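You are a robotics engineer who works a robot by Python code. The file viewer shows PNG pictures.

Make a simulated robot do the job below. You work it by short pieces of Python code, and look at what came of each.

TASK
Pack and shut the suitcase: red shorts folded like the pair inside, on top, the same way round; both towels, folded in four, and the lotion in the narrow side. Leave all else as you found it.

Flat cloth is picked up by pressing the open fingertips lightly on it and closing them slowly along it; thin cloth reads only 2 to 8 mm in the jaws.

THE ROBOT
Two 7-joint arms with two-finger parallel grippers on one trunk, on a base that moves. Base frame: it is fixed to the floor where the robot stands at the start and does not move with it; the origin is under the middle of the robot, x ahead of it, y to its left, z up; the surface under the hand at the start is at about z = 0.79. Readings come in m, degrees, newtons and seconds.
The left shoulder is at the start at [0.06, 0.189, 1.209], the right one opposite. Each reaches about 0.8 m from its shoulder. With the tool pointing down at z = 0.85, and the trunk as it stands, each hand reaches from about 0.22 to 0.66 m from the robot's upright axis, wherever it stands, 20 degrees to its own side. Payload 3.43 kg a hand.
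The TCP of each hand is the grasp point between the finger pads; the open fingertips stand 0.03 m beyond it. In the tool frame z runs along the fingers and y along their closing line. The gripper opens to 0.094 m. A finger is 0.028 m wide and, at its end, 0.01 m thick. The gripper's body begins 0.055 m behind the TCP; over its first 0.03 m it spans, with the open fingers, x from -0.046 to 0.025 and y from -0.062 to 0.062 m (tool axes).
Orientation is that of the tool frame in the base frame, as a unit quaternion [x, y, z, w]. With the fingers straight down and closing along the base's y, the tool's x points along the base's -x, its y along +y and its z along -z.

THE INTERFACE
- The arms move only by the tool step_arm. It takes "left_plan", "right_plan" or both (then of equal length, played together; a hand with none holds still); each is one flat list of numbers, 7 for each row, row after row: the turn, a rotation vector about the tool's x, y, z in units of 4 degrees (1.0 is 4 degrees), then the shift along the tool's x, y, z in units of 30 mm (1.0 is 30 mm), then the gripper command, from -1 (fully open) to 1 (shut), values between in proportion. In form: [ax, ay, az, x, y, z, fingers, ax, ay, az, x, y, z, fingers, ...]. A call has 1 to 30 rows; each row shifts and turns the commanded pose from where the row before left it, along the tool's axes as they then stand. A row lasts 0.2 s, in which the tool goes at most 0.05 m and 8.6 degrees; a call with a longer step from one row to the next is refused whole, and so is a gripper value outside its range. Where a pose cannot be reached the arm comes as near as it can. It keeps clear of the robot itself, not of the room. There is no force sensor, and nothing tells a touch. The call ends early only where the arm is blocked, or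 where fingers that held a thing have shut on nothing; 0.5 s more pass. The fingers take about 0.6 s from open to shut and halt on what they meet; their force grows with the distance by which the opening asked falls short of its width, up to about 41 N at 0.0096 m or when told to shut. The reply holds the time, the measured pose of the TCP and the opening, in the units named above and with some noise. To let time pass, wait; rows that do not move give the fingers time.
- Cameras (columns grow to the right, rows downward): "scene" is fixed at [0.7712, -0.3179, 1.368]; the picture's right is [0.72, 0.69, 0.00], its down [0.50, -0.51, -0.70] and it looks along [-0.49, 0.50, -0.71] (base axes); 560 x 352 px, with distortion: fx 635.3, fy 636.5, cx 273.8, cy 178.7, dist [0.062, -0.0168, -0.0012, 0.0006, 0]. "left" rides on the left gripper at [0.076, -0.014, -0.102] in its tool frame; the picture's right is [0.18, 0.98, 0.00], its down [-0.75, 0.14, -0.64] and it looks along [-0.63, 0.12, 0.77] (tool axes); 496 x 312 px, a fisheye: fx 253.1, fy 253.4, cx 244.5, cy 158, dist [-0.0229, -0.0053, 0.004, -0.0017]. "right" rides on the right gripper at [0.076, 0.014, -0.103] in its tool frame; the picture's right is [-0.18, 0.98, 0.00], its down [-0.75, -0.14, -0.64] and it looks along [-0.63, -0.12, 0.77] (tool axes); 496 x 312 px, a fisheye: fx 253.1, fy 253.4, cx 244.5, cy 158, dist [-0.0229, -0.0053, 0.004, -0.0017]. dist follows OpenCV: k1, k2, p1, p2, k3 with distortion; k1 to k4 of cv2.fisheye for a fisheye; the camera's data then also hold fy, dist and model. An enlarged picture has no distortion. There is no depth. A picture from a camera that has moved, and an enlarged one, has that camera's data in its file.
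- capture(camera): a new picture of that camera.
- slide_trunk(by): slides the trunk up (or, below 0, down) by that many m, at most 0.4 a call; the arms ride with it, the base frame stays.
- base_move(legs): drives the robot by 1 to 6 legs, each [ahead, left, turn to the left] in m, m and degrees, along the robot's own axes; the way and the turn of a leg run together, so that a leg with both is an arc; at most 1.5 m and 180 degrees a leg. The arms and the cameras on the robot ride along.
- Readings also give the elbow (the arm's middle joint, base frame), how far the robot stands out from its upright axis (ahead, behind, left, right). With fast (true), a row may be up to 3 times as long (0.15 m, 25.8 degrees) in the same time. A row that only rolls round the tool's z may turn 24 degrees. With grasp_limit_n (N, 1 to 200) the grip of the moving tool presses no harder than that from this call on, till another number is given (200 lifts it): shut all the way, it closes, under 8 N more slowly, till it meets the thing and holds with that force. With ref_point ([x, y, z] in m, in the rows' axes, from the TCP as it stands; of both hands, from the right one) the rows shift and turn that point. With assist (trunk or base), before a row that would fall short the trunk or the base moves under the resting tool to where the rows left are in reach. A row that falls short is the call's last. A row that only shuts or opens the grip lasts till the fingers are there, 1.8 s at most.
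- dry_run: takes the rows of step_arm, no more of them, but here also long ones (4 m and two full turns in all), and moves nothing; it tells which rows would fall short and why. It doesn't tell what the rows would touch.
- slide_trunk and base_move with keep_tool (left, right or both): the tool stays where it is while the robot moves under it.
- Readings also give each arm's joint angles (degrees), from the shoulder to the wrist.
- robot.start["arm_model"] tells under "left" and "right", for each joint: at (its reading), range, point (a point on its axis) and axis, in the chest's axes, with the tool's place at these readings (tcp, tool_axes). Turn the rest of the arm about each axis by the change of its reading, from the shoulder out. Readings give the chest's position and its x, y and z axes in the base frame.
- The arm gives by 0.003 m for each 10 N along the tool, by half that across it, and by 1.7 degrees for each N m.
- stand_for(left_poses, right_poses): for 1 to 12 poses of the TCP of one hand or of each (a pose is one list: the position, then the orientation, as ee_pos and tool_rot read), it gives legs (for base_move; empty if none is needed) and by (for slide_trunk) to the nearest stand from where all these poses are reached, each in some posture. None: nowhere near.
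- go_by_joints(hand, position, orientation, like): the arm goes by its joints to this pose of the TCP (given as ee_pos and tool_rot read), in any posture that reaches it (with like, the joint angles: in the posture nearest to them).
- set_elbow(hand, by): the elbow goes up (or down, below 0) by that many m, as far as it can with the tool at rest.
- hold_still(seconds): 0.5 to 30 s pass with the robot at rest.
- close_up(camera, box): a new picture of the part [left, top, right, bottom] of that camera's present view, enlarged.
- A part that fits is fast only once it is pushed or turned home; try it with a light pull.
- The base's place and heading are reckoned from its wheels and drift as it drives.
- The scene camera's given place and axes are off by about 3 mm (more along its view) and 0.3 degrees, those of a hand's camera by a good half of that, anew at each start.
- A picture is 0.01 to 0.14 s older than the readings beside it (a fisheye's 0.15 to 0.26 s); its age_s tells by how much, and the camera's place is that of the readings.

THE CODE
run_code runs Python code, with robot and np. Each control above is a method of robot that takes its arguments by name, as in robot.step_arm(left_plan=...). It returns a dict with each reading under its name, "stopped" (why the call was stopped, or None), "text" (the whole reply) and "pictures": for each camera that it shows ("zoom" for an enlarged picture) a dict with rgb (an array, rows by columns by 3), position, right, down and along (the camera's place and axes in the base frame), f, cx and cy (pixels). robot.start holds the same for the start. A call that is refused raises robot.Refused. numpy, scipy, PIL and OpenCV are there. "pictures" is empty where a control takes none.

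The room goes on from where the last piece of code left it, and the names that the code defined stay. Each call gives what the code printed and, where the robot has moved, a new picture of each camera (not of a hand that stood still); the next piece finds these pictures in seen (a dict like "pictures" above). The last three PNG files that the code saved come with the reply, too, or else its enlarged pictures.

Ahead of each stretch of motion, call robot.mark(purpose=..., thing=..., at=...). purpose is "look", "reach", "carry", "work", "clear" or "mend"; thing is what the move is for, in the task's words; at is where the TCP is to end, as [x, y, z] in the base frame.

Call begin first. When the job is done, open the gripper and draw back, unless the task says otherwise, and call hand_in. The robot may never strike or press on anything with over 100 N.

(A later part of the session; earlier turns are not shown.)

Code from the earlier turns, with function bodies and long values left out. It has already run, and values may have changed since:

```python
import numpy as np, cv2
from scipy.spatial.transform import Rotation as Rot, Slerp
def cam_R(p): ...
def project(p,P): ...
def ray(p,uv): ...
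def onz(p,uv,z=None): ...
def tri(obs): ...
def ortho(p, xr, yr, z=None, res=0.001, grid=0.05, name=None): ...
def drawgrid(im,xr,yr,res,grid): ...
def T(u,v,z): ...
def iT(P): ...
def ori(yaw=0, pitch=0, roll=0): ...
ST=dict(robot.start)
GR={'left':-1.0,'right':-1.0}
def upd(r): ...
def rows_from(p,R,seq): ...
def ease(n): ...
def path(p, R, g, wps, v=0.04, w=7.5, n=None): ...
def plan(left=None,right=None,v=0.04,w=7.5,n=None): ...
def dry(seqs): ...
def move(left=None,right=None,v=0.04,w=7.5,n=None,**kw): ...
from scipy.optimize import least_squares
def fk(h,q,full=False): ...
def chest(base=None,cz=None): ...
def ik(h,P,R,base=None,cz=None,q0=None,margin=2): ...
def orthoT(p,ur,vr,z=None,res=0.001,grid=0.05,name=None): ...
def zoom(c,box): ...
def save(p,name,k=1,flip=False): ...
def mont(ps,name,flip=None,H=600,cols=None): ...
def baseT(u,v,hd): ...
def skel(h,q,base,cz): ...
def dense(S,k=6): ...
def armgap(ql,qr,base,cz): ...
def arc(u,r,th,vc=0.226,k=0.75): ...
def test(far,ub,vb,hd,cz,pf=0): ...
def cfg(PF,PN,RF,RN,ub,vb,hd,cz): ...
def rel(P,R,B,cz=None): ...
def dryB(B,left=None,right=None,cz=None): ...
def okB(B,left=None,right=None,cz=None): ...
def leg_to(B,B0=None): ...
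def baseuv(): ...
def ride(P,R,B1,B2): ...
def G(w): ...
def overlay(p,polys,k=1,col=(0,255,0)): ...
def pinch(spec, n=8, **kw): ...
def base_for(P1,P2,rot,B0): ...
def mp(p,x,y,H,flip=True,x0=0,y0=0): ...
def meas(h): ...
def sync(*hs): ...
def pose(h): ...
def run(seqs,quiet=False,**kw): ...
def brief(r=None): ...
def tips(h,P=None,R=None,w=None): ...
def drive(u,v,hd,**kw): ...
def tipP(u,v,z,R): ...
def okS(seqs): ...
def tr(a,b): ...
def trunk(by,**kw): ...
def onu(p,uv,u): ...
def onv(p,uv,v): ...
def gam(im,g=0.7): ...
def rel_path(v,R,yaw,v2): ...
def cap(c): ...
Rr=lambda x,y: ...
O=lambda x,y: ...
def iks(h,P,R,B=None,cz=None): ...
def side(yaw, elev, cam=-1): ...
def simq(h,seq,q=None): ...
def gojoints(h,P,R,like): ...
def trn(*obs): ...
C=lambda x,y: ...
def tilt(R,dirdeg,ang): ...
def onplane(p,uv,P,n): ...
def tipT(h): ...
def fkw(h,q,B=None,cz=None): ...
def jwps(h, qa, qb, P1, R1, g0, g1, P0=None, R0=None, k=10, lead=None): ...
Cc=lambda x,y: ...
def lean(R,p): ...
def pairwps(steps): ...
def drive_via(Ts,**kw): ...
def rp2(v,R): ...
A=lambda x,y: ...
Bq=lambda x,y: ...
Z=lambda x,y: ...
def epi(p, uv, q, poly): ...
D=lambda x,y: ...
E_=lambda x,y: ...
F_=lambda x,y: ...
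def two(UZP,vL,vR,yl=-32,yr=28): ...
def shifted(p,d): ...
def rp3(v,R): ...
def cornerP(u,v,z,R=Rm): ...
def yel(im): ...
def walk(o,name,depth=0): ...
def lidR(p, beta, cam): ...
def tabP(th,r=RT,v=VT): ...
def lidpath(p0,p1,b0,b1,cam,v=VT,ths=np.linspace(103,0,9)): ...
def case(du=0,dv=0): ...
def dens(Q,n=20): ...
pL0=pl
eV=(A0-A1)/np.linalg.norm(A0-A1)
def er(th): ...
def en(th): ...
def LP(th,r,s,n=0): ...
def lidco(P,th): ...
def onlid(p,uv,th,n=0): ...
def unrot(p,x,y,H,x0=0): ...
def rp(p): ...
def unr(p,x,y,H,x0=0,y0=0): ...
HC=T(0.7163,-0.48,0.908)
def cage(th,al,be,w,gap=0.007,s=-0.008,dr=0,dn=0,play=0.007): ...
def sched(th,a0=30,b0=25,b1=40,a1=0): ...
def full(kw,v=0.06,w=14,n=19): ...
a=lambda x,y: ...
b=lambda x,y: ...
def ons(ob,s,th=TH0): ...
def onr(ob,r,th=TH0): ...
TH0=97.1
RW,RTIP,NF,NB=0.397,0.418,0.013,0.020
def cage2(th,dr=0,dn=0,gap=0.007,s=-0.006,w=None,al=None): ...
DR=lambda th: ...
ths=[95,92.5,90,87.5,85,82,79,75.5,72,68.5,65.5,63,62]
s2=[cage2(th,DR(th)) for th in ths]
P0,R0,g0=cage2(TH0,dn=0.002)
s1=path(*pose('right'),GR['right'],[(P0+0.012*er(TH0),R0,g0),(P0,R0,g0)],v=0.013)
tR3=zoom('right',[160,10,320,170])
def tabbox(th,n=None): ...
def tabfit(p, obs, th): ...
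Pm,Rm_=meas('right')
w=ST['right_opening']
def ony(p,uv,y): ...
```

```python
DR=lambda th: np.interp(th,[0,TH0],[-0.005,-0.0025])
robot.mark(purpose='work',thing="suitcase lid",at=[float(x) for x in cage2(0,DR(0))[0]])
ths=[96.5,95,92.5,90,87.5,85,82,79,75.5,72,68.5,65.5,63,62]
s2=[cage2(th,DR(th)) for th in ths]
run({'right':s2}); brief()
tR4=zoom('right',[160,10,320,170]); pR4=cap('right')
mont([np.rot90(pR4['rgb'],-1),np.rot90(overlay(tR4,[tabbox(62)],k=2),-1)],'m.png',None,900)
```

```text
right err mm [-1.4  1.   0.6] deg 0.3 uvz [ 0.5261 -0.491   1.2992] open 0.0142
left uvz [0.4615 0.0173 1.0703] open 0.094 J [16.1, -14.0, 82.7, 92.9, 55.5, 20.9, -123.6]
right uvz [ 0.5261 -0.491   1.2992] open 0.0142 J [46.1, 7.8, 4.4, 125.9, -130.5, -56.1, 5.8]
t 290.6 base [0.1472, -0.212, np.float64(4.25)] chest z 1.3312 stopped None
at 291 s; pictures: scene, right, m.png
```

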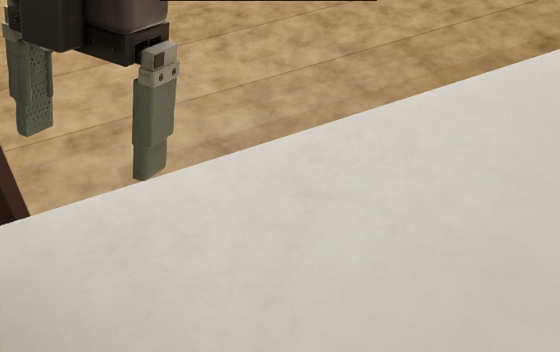

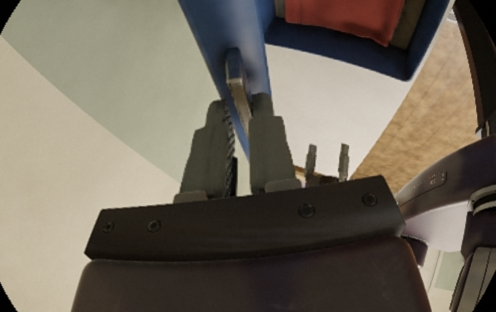

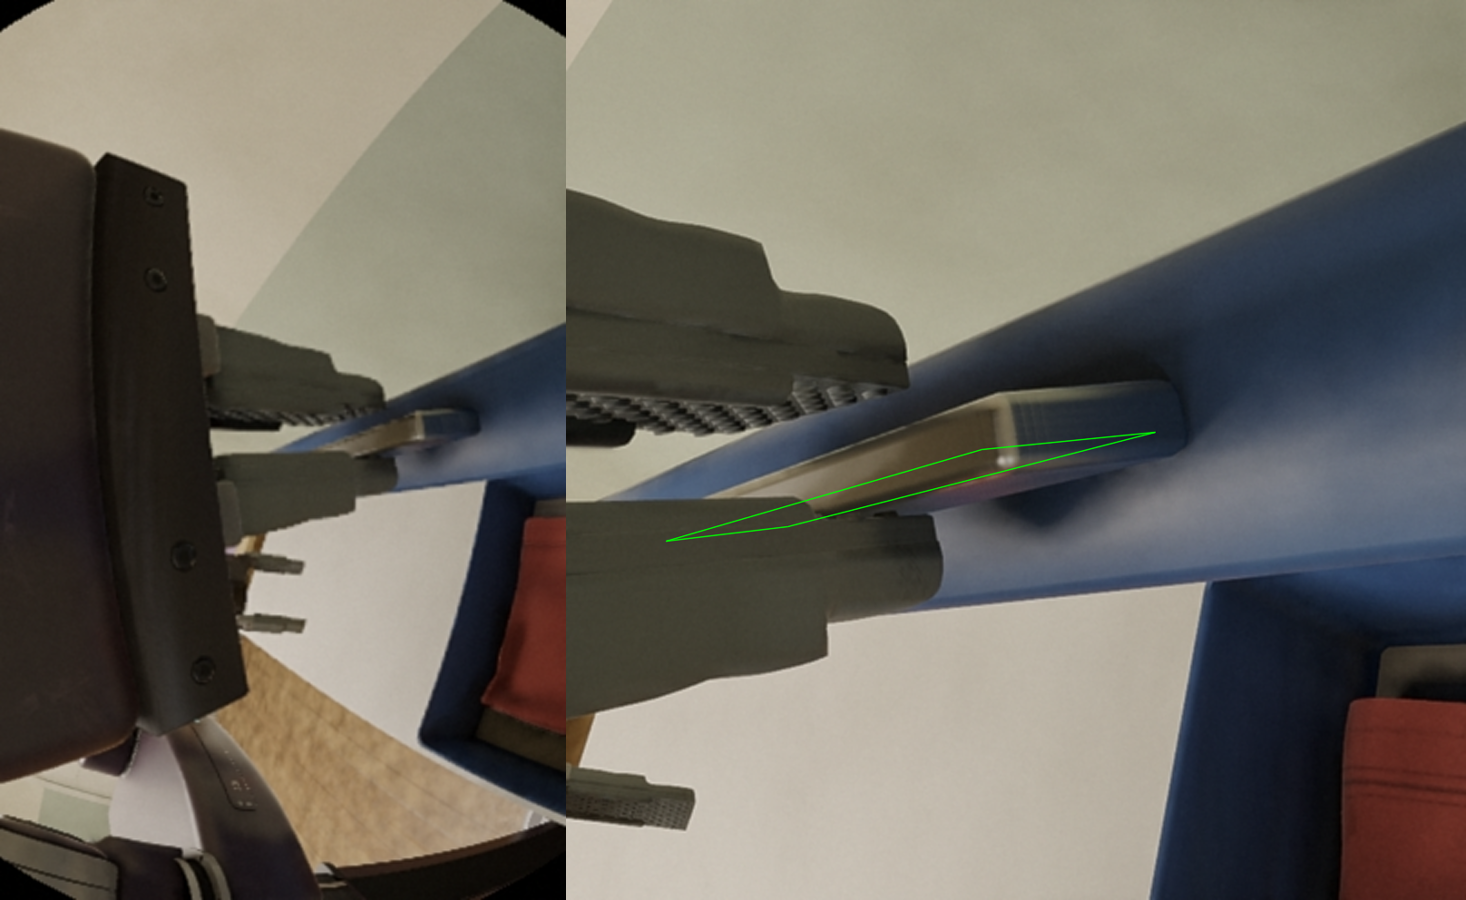

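```python
def chk(p,th,pts,x0=566):
    for s_ in(-0.032,-0.0345,-0.037):
        print(s_,[ons((p,unr(p,x,y,900,x0)),s_,th)[[0,2]].tolist() for x,y in pts])
    Pm,Rm_=meas('right'); print('lead corner',lidco(Pm+Rm_.apply([0.0125,0,0.029]),th).round(4))
chk(tR4,62,[(1008,467),(1186,449),(1003,393),(1178,382)])
```

```text
-0.032 [[0.4137, 0.0113], [0.3913, 0.0111], [0.4127, 0.0184], [0.3906, 0.0181]]
-0.0345 [[0.4158, 0.011], [0.394, 0.0109], [0.4148, 0.0179], [0.3933, 0.0176]]
-0.037 [[0.4179, 0.0108], [0.3967, 0.0106], [0.4169, 0.0175], [0.396, 0.0172]]
lead corner [ 0.4034 -0.0042  0.0154]
at 291 s; pictures: none, as the robot has not moved
```

```python
DR=lambda th: np.interp(th,[0,20,50,62],[-0.0095,-0.008,-0.0055,-0.0034])
ths=[60.5,57.5,53.5,49,44.5,40,35.5,31,27,23.5,21,20]
s2=[cage2(th,DR(th)) for th in ths]
r=okS({'right':s2+[cage2(th,DR(th)) for th in(15,10,5,0,-1)]}); print(r)
if r=='OK':
    run({'right':s2}); brief()
    tR5=zoom('right',[160,10,320,170]); pR5=cap('right'); pL5=cap('left')
    mont([np.rot90(pR5['rgb'],-1),np.rot90(overlay(tR5,[tabbox(20)],k=2),-1)],'m.png',None,900)
    mont([pL5],'m2.png',[True],600)
```

```text
OK
right err mm [-2.2 -0.2  0.1] deg 0.28 uvz [ 0.3172 -0.4991  1.0702] open 0.0143
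left uvz [0.4608 0.0167 1.0708] open 0.094 J [16.1, -13.5, 80.8, 94.4, 55.8, 20.9, -124.0]
right uvz [ 0.3172 -0.4991  1.0702] open 0.0143 J [110.5, 49.7, 40.1, 108.1, -137.6, -60.0, -91.2]
t 293.4 base [0.1473, -0.212, np.float64(4.25)] chest z 1.3274 stopped None
at 293 s; pictures: scene, right, m.png, m2.png
```

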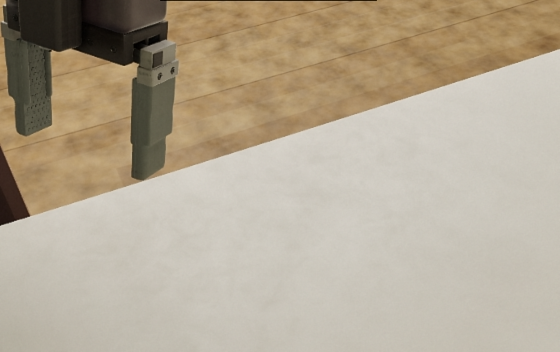

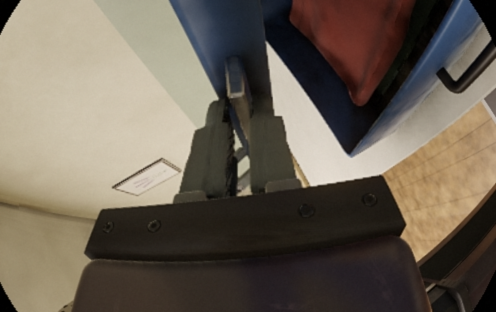

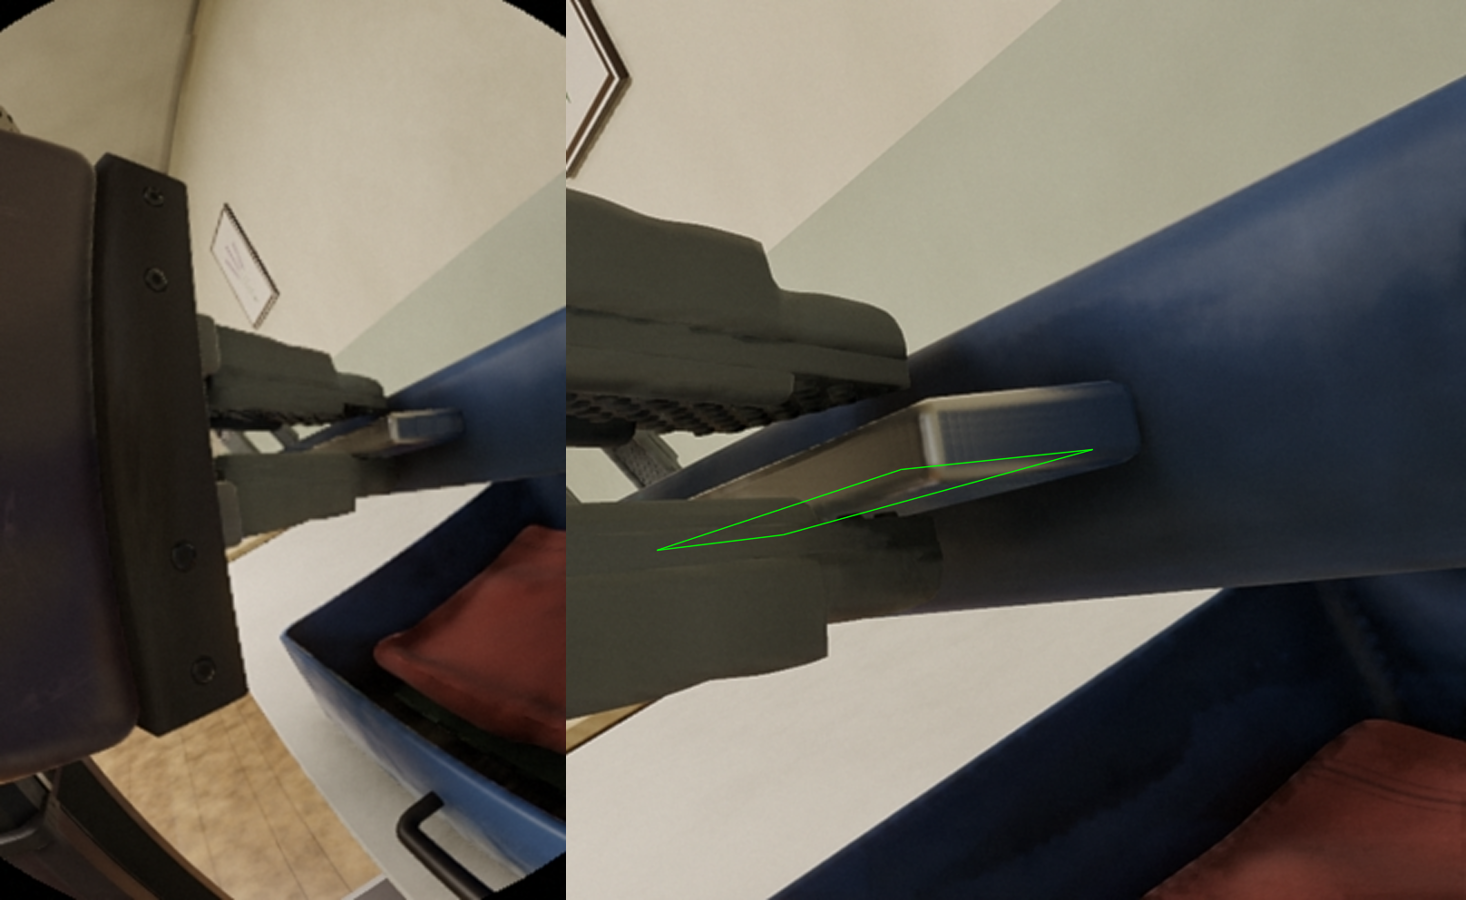

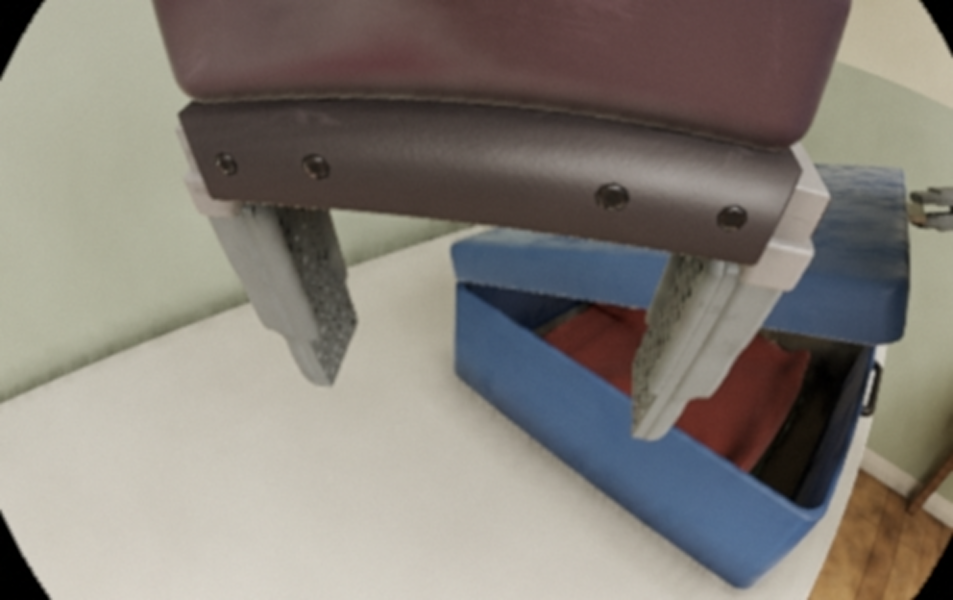

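```python
chk(tR5,20,[(936,476),(1139,456),(930,400),(1128,383)])
print('corner',iT(onz(pR5,unr(pR5,281,636,900),0.906)).round(4),'front rim',[iT(onz(pR5,unr(pR5,*xy,900),0.906)).round(4) for xy in[(420,755),(560,828)]])
print('handle root',iT(onu(pR5,unr(pR5,434,800,900),0.326)).round(4) if 'onu' in globals() else None)
for th in(5,0,-1): 
    P,R,g=cage2(th,-0.007); print(th,iT(P).round(4),'cam',iT(P+R.apply([0.076,0.014,-0.103])).round(3),'body',[iT(P+R.apply([x,0.062,-0.055])).round(3) for x in(-0.046,0.025)])
```

```text
-0.032 [[0.4133, 0.0122], [0.3901, 0.012], [0.4125, 0.0195], [0.3897, 0.0195]]
-0.0345 [[0.4148, 0.012], [0.3922, 0.0117], [0.4141, 0.0191], [0.3919, 0.0191]]
-0.037 [[0.4163, 0.0117], [0.3943, 0.0115], [0.4156, 0.0187], [0.394, 0.0186]]
lead corner [ 0.3997 -0.0055  0.016 ]
corner [ 0.321  -0.1804  0.906 ] front rim [array([ 0.3212, -0.4434,  0.906 ]), array([ 0.3289, -0.5363,  0.906 ])]
handle root [ 0.4475 -0.259   0.8191]
5 [ 0.2901 -0.5005  0.9619] cam [ 0.252 -0.623  0.951] body [array([ 0.213, -0.496,  0.906]), array([ 0.256, -0.553,  0.903])]
0 [ 0.2871 -0.5009  0.9245] cam [ 0.251 -0.624  0.91 ] body [array([ 0.216, -0.497,  0.862]), array([ 0.258, -0.554,  0.862])]
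-1 [ 0.2869 -0.5009  0.917 ] cam [ 0.251 -0.624  0.902] body [array([ 0.216, -0.497,  0.854]), array([ 0.259, -0.554,  0.854])]
at 293 s; pictures: none, as the robot has not moved
```

```python
ths=[18.5,15.5,12,8.5,5.5,3.2,1.6,0.6,0.0,-0.4]
run({'right':[cage2(th,-0.008) for th in ths]}); brief()
tR6=zoom('right',[160,10,320,170]); pR6=cap('right'); pL6=cap('left'); zl=zoom('left',[20,0,280,220])
mont([np.rot90(pR6['rgb'],-1),np.rot90(overlay(tR6,[tabbox(0)],k=2),-1)],'m.png',None,900)
mont([zl],'m2.png',[True],900)
```

```text
right err mm [-1.2 -0.5  1.1] deg 0.29 uvz [ 0.2868 -0.5014  0.9226] open 0.014
left uvz [0.461  0.0166 1.0707] open 0.094 J [16.1, -13.5, 80.9, 94.3, 55.8, 20.9, -124.0]
right uvz [ 0.2868 -0.5014  0.9226] open 0.014 J [117.6, 95.1, 29.7, 66.2, -150.1, -80.7, -95.8]
t 295.9 base [0.1473, -0.212, np.float64(4.25)] chest z 1.3275 stopped None
at 296 s; pictures: scene, right, m.png, m2.png
```

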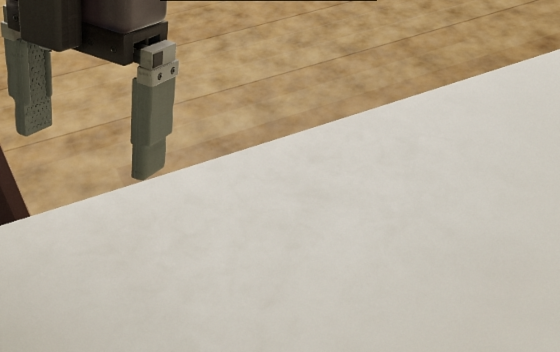

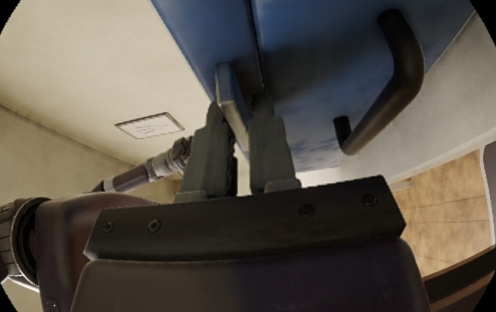

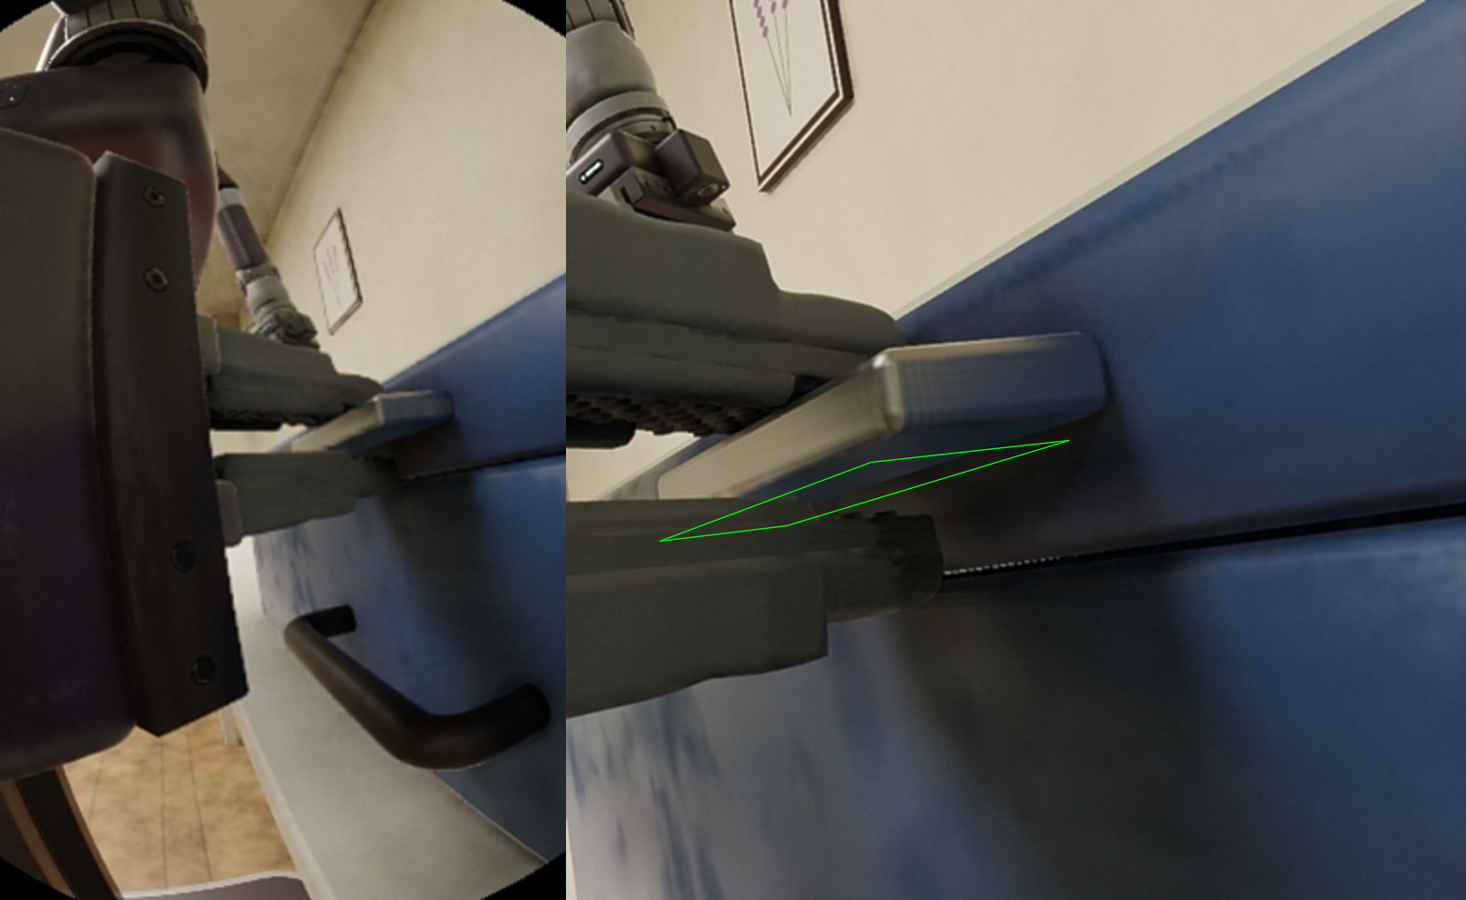

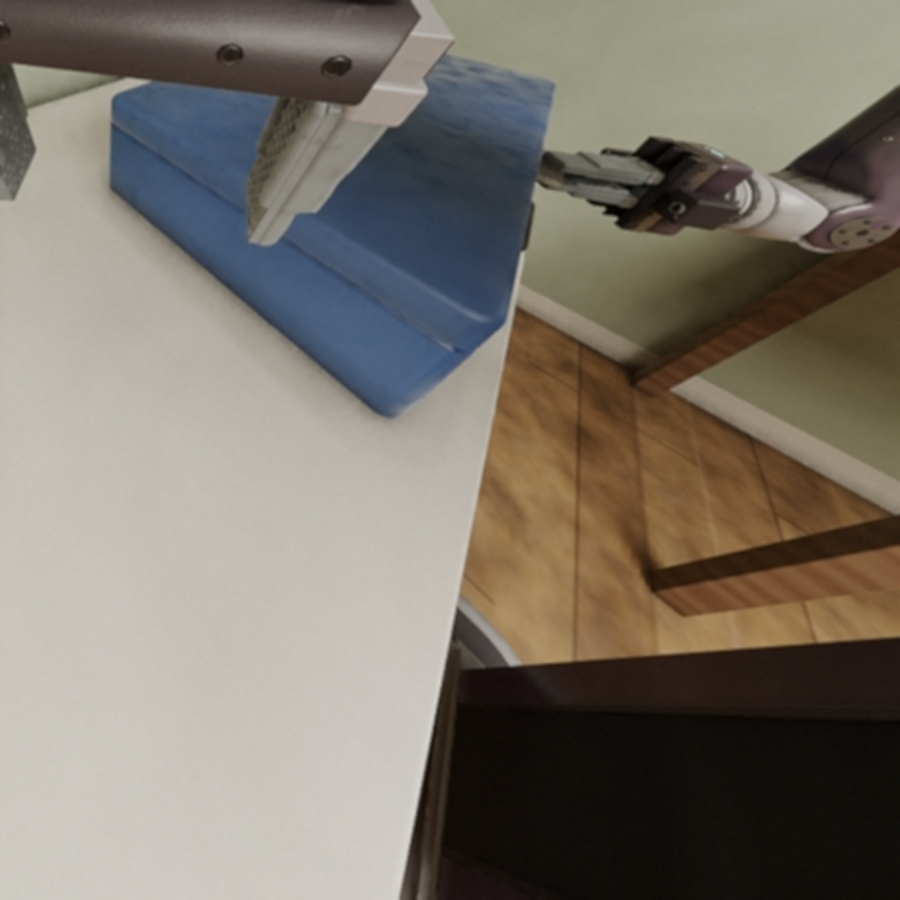

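```python
run({'right':[cage2(th,-0.008) for th in (-0.65,-0.85)]})
tR7=zoom('right',[160,10,320,170])
mont([np.rot90(tR6['rgb'],-1),np.rot90(tR7['rgb'],-1)],'m.png',None,900)
```

```text
right err mm [-1.3 -0.1  2.8] deg 0.27 uvz [ 0.2867 -0.501   0.9209] open 0.0152
at 297 s; pictures: scene, m.png
```

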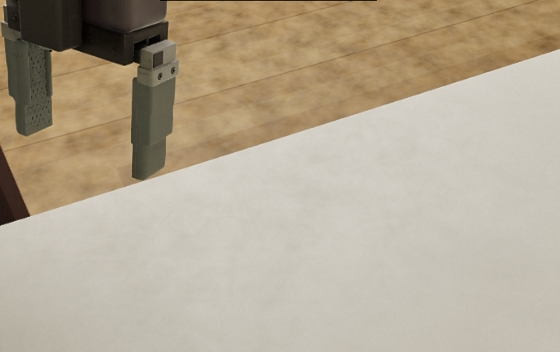

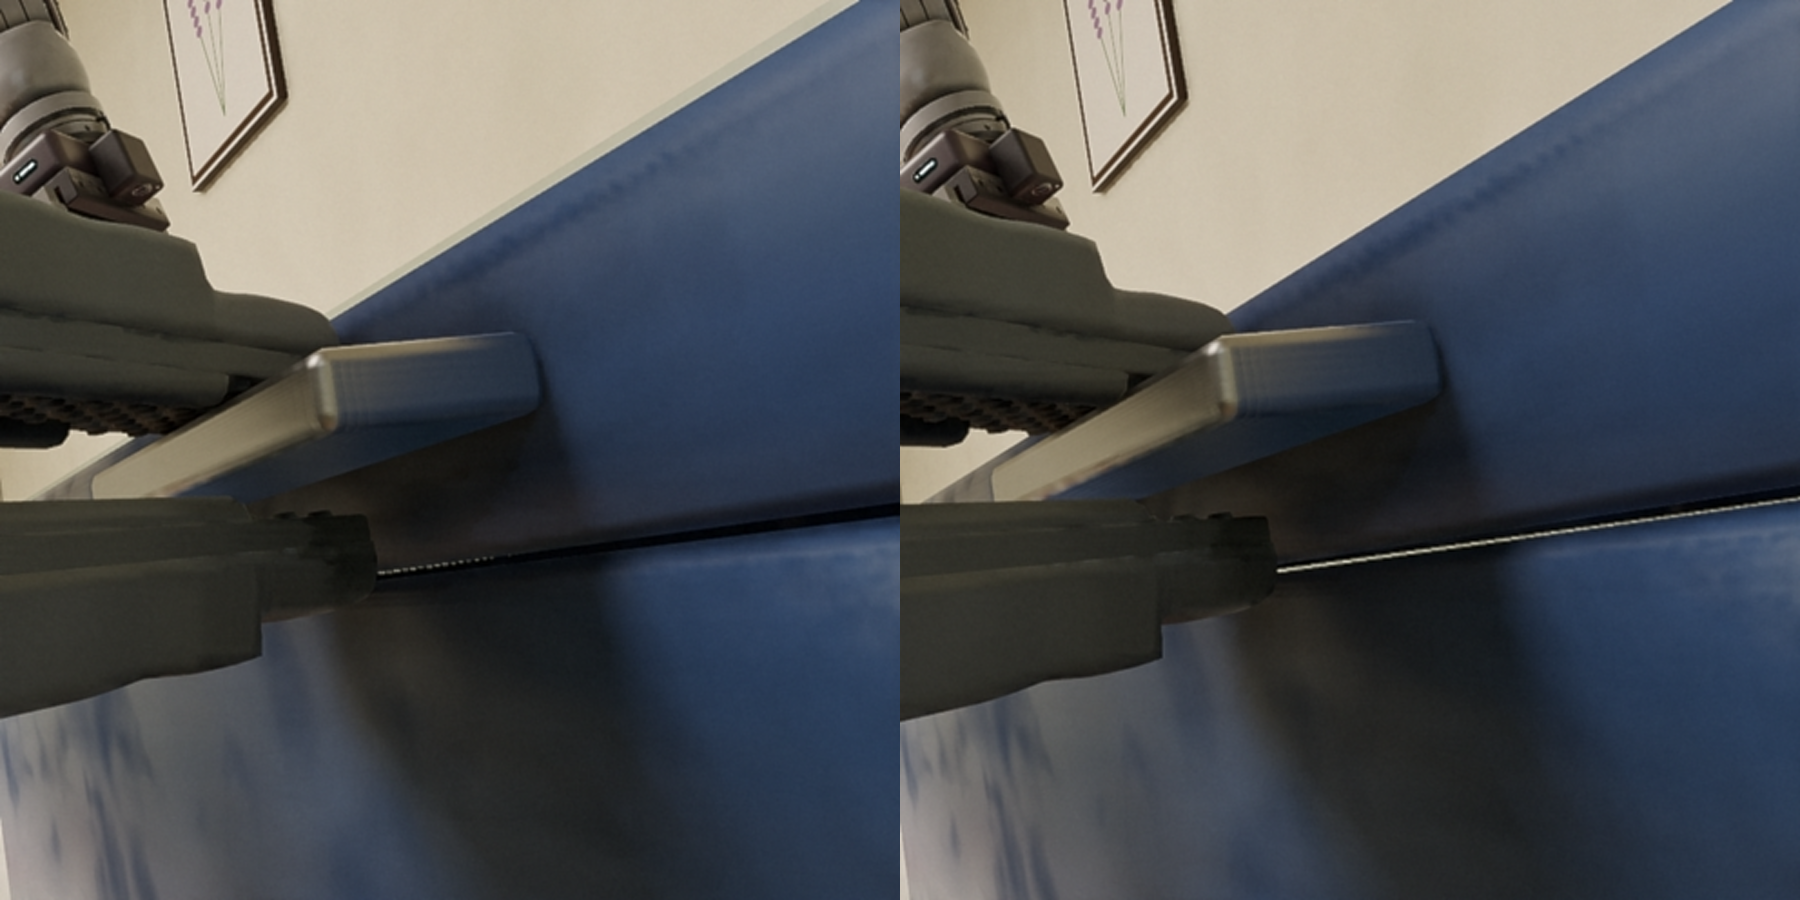

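```python
Pn,Rn,_=cage2(0.0,-0.008)
zt=Rn.apply([0,0,1.])
Pe=Pn-0.075*zt+T(0,-0.02,0.11)
sq=plan(right=[(Pn-0.035*zt+T(0,0,0.002),Rn,G(0.03)),(Pn-0.065*zt+T(0,0,0.035),Rn,G(0.06)),(Pe,lidR(72,36,-1),-1)],v=0.03)
sq['right']=[(Pn-0.003*zt,Rn,G(0.024))]+sq['right']
r=okS(sq); print(r,iT(Pe))
if r=='OK':
    robot.mark(purpose='clear',thing="suitcase lid",at=[float(x) for x in Pe])
    run(sq); brief()
    pR8=cap('right'); pL8=cap('left'); zr=zoom('right',[230,0,490,200]); zl=zoom('left',[20,0,280,220])
    mont([np.rot90(pR8['rgb'],-1),np.rot90(zr['rgb'],-1),zl['rgb'][::-1,::-1]],'m.png',None,700)
```

```text
OK [ 0.22834374 -0.56611811  1.0345    ]
right err mm [-0.7  0.9  0.2] deg 0.3 uvz [ 0.2276 -0.5652  1.0347] open 0.094
left uvz [0.4607 0.0167 1.0708] open 0.094 J [16.1, -13.6, 80.9, 94.4, 55.8, 20.9, -124.0]
right uvz [ 0.2276 -0.5652  1.0347] open 0.094 J [122.0, 62.3, 31.0, 87.3, -155.0, -74.9, -79.8]
t 299.1 base [0.1472, -0.212, np.float64(4.25)] chest z 1.3275 stopped None
at 299 s; pictures: scene, right, m.png
```

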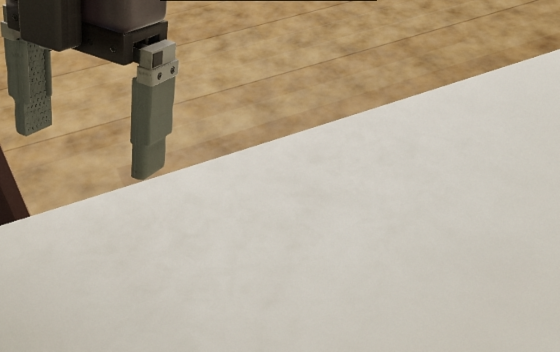

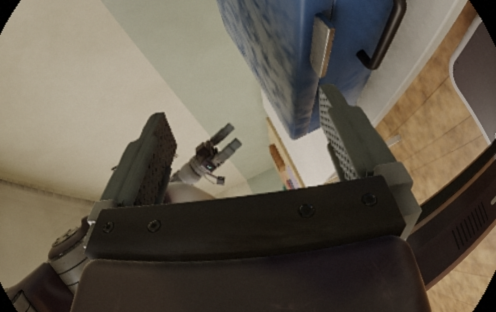

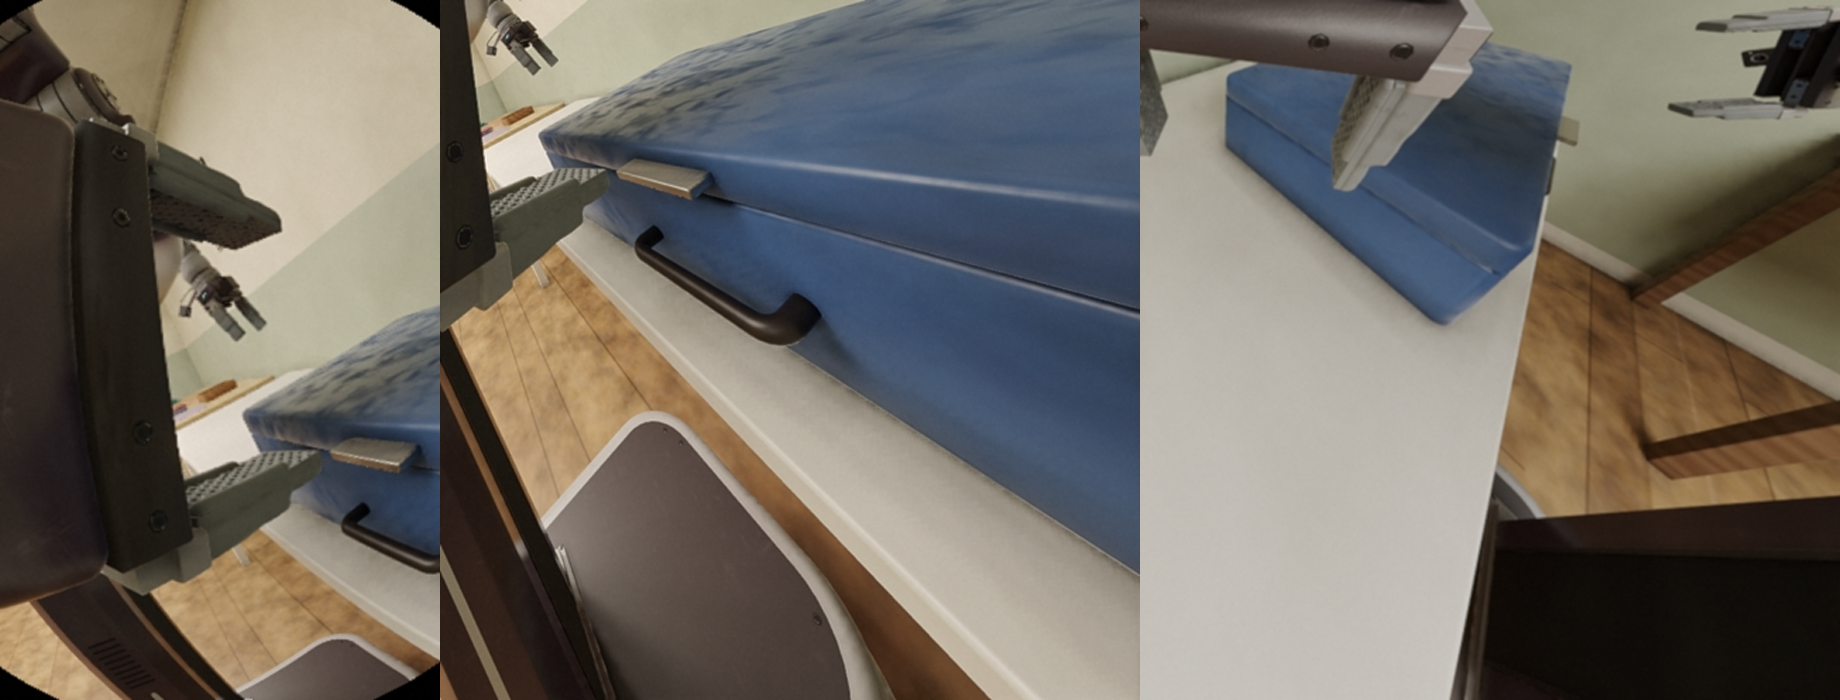

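```python
a_=orthoT([pL0],(0.24,0.78),(-0.5,-0.05),0.79,0.0008); b_=orthoT([pL8],(0.24,0.78),(-0.5,-0.05),0.79,0.0008)
mont([a_,b_],'o.png',None,700); brief()
```

```text
left uvz [0.4607 0.0167 1.0708] open 0.094 J [16.1, -13.6, 80.9, 94.4, 55.8, 20.9, -124.0]
right uvz [ 0.2276 -0.5652  1.0347] open 0.094 J [122.0, 62.3, 31.0, 87.3, -155.0, -74.9, -79.8]
t 299.1 base [0.1472, -0.212, np.float64(4.25)] chest z 1.3275 stopped None
at 299 s; pictures: o.png
```

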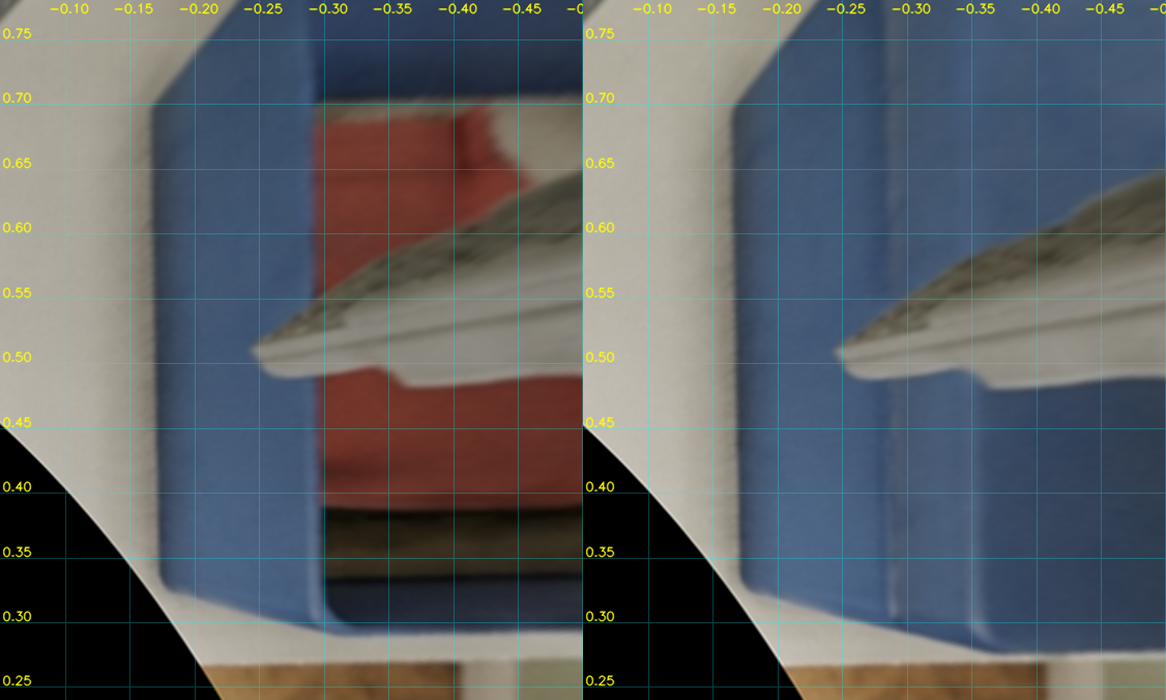

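Request:
hand_in()

```text
Handed in.
```

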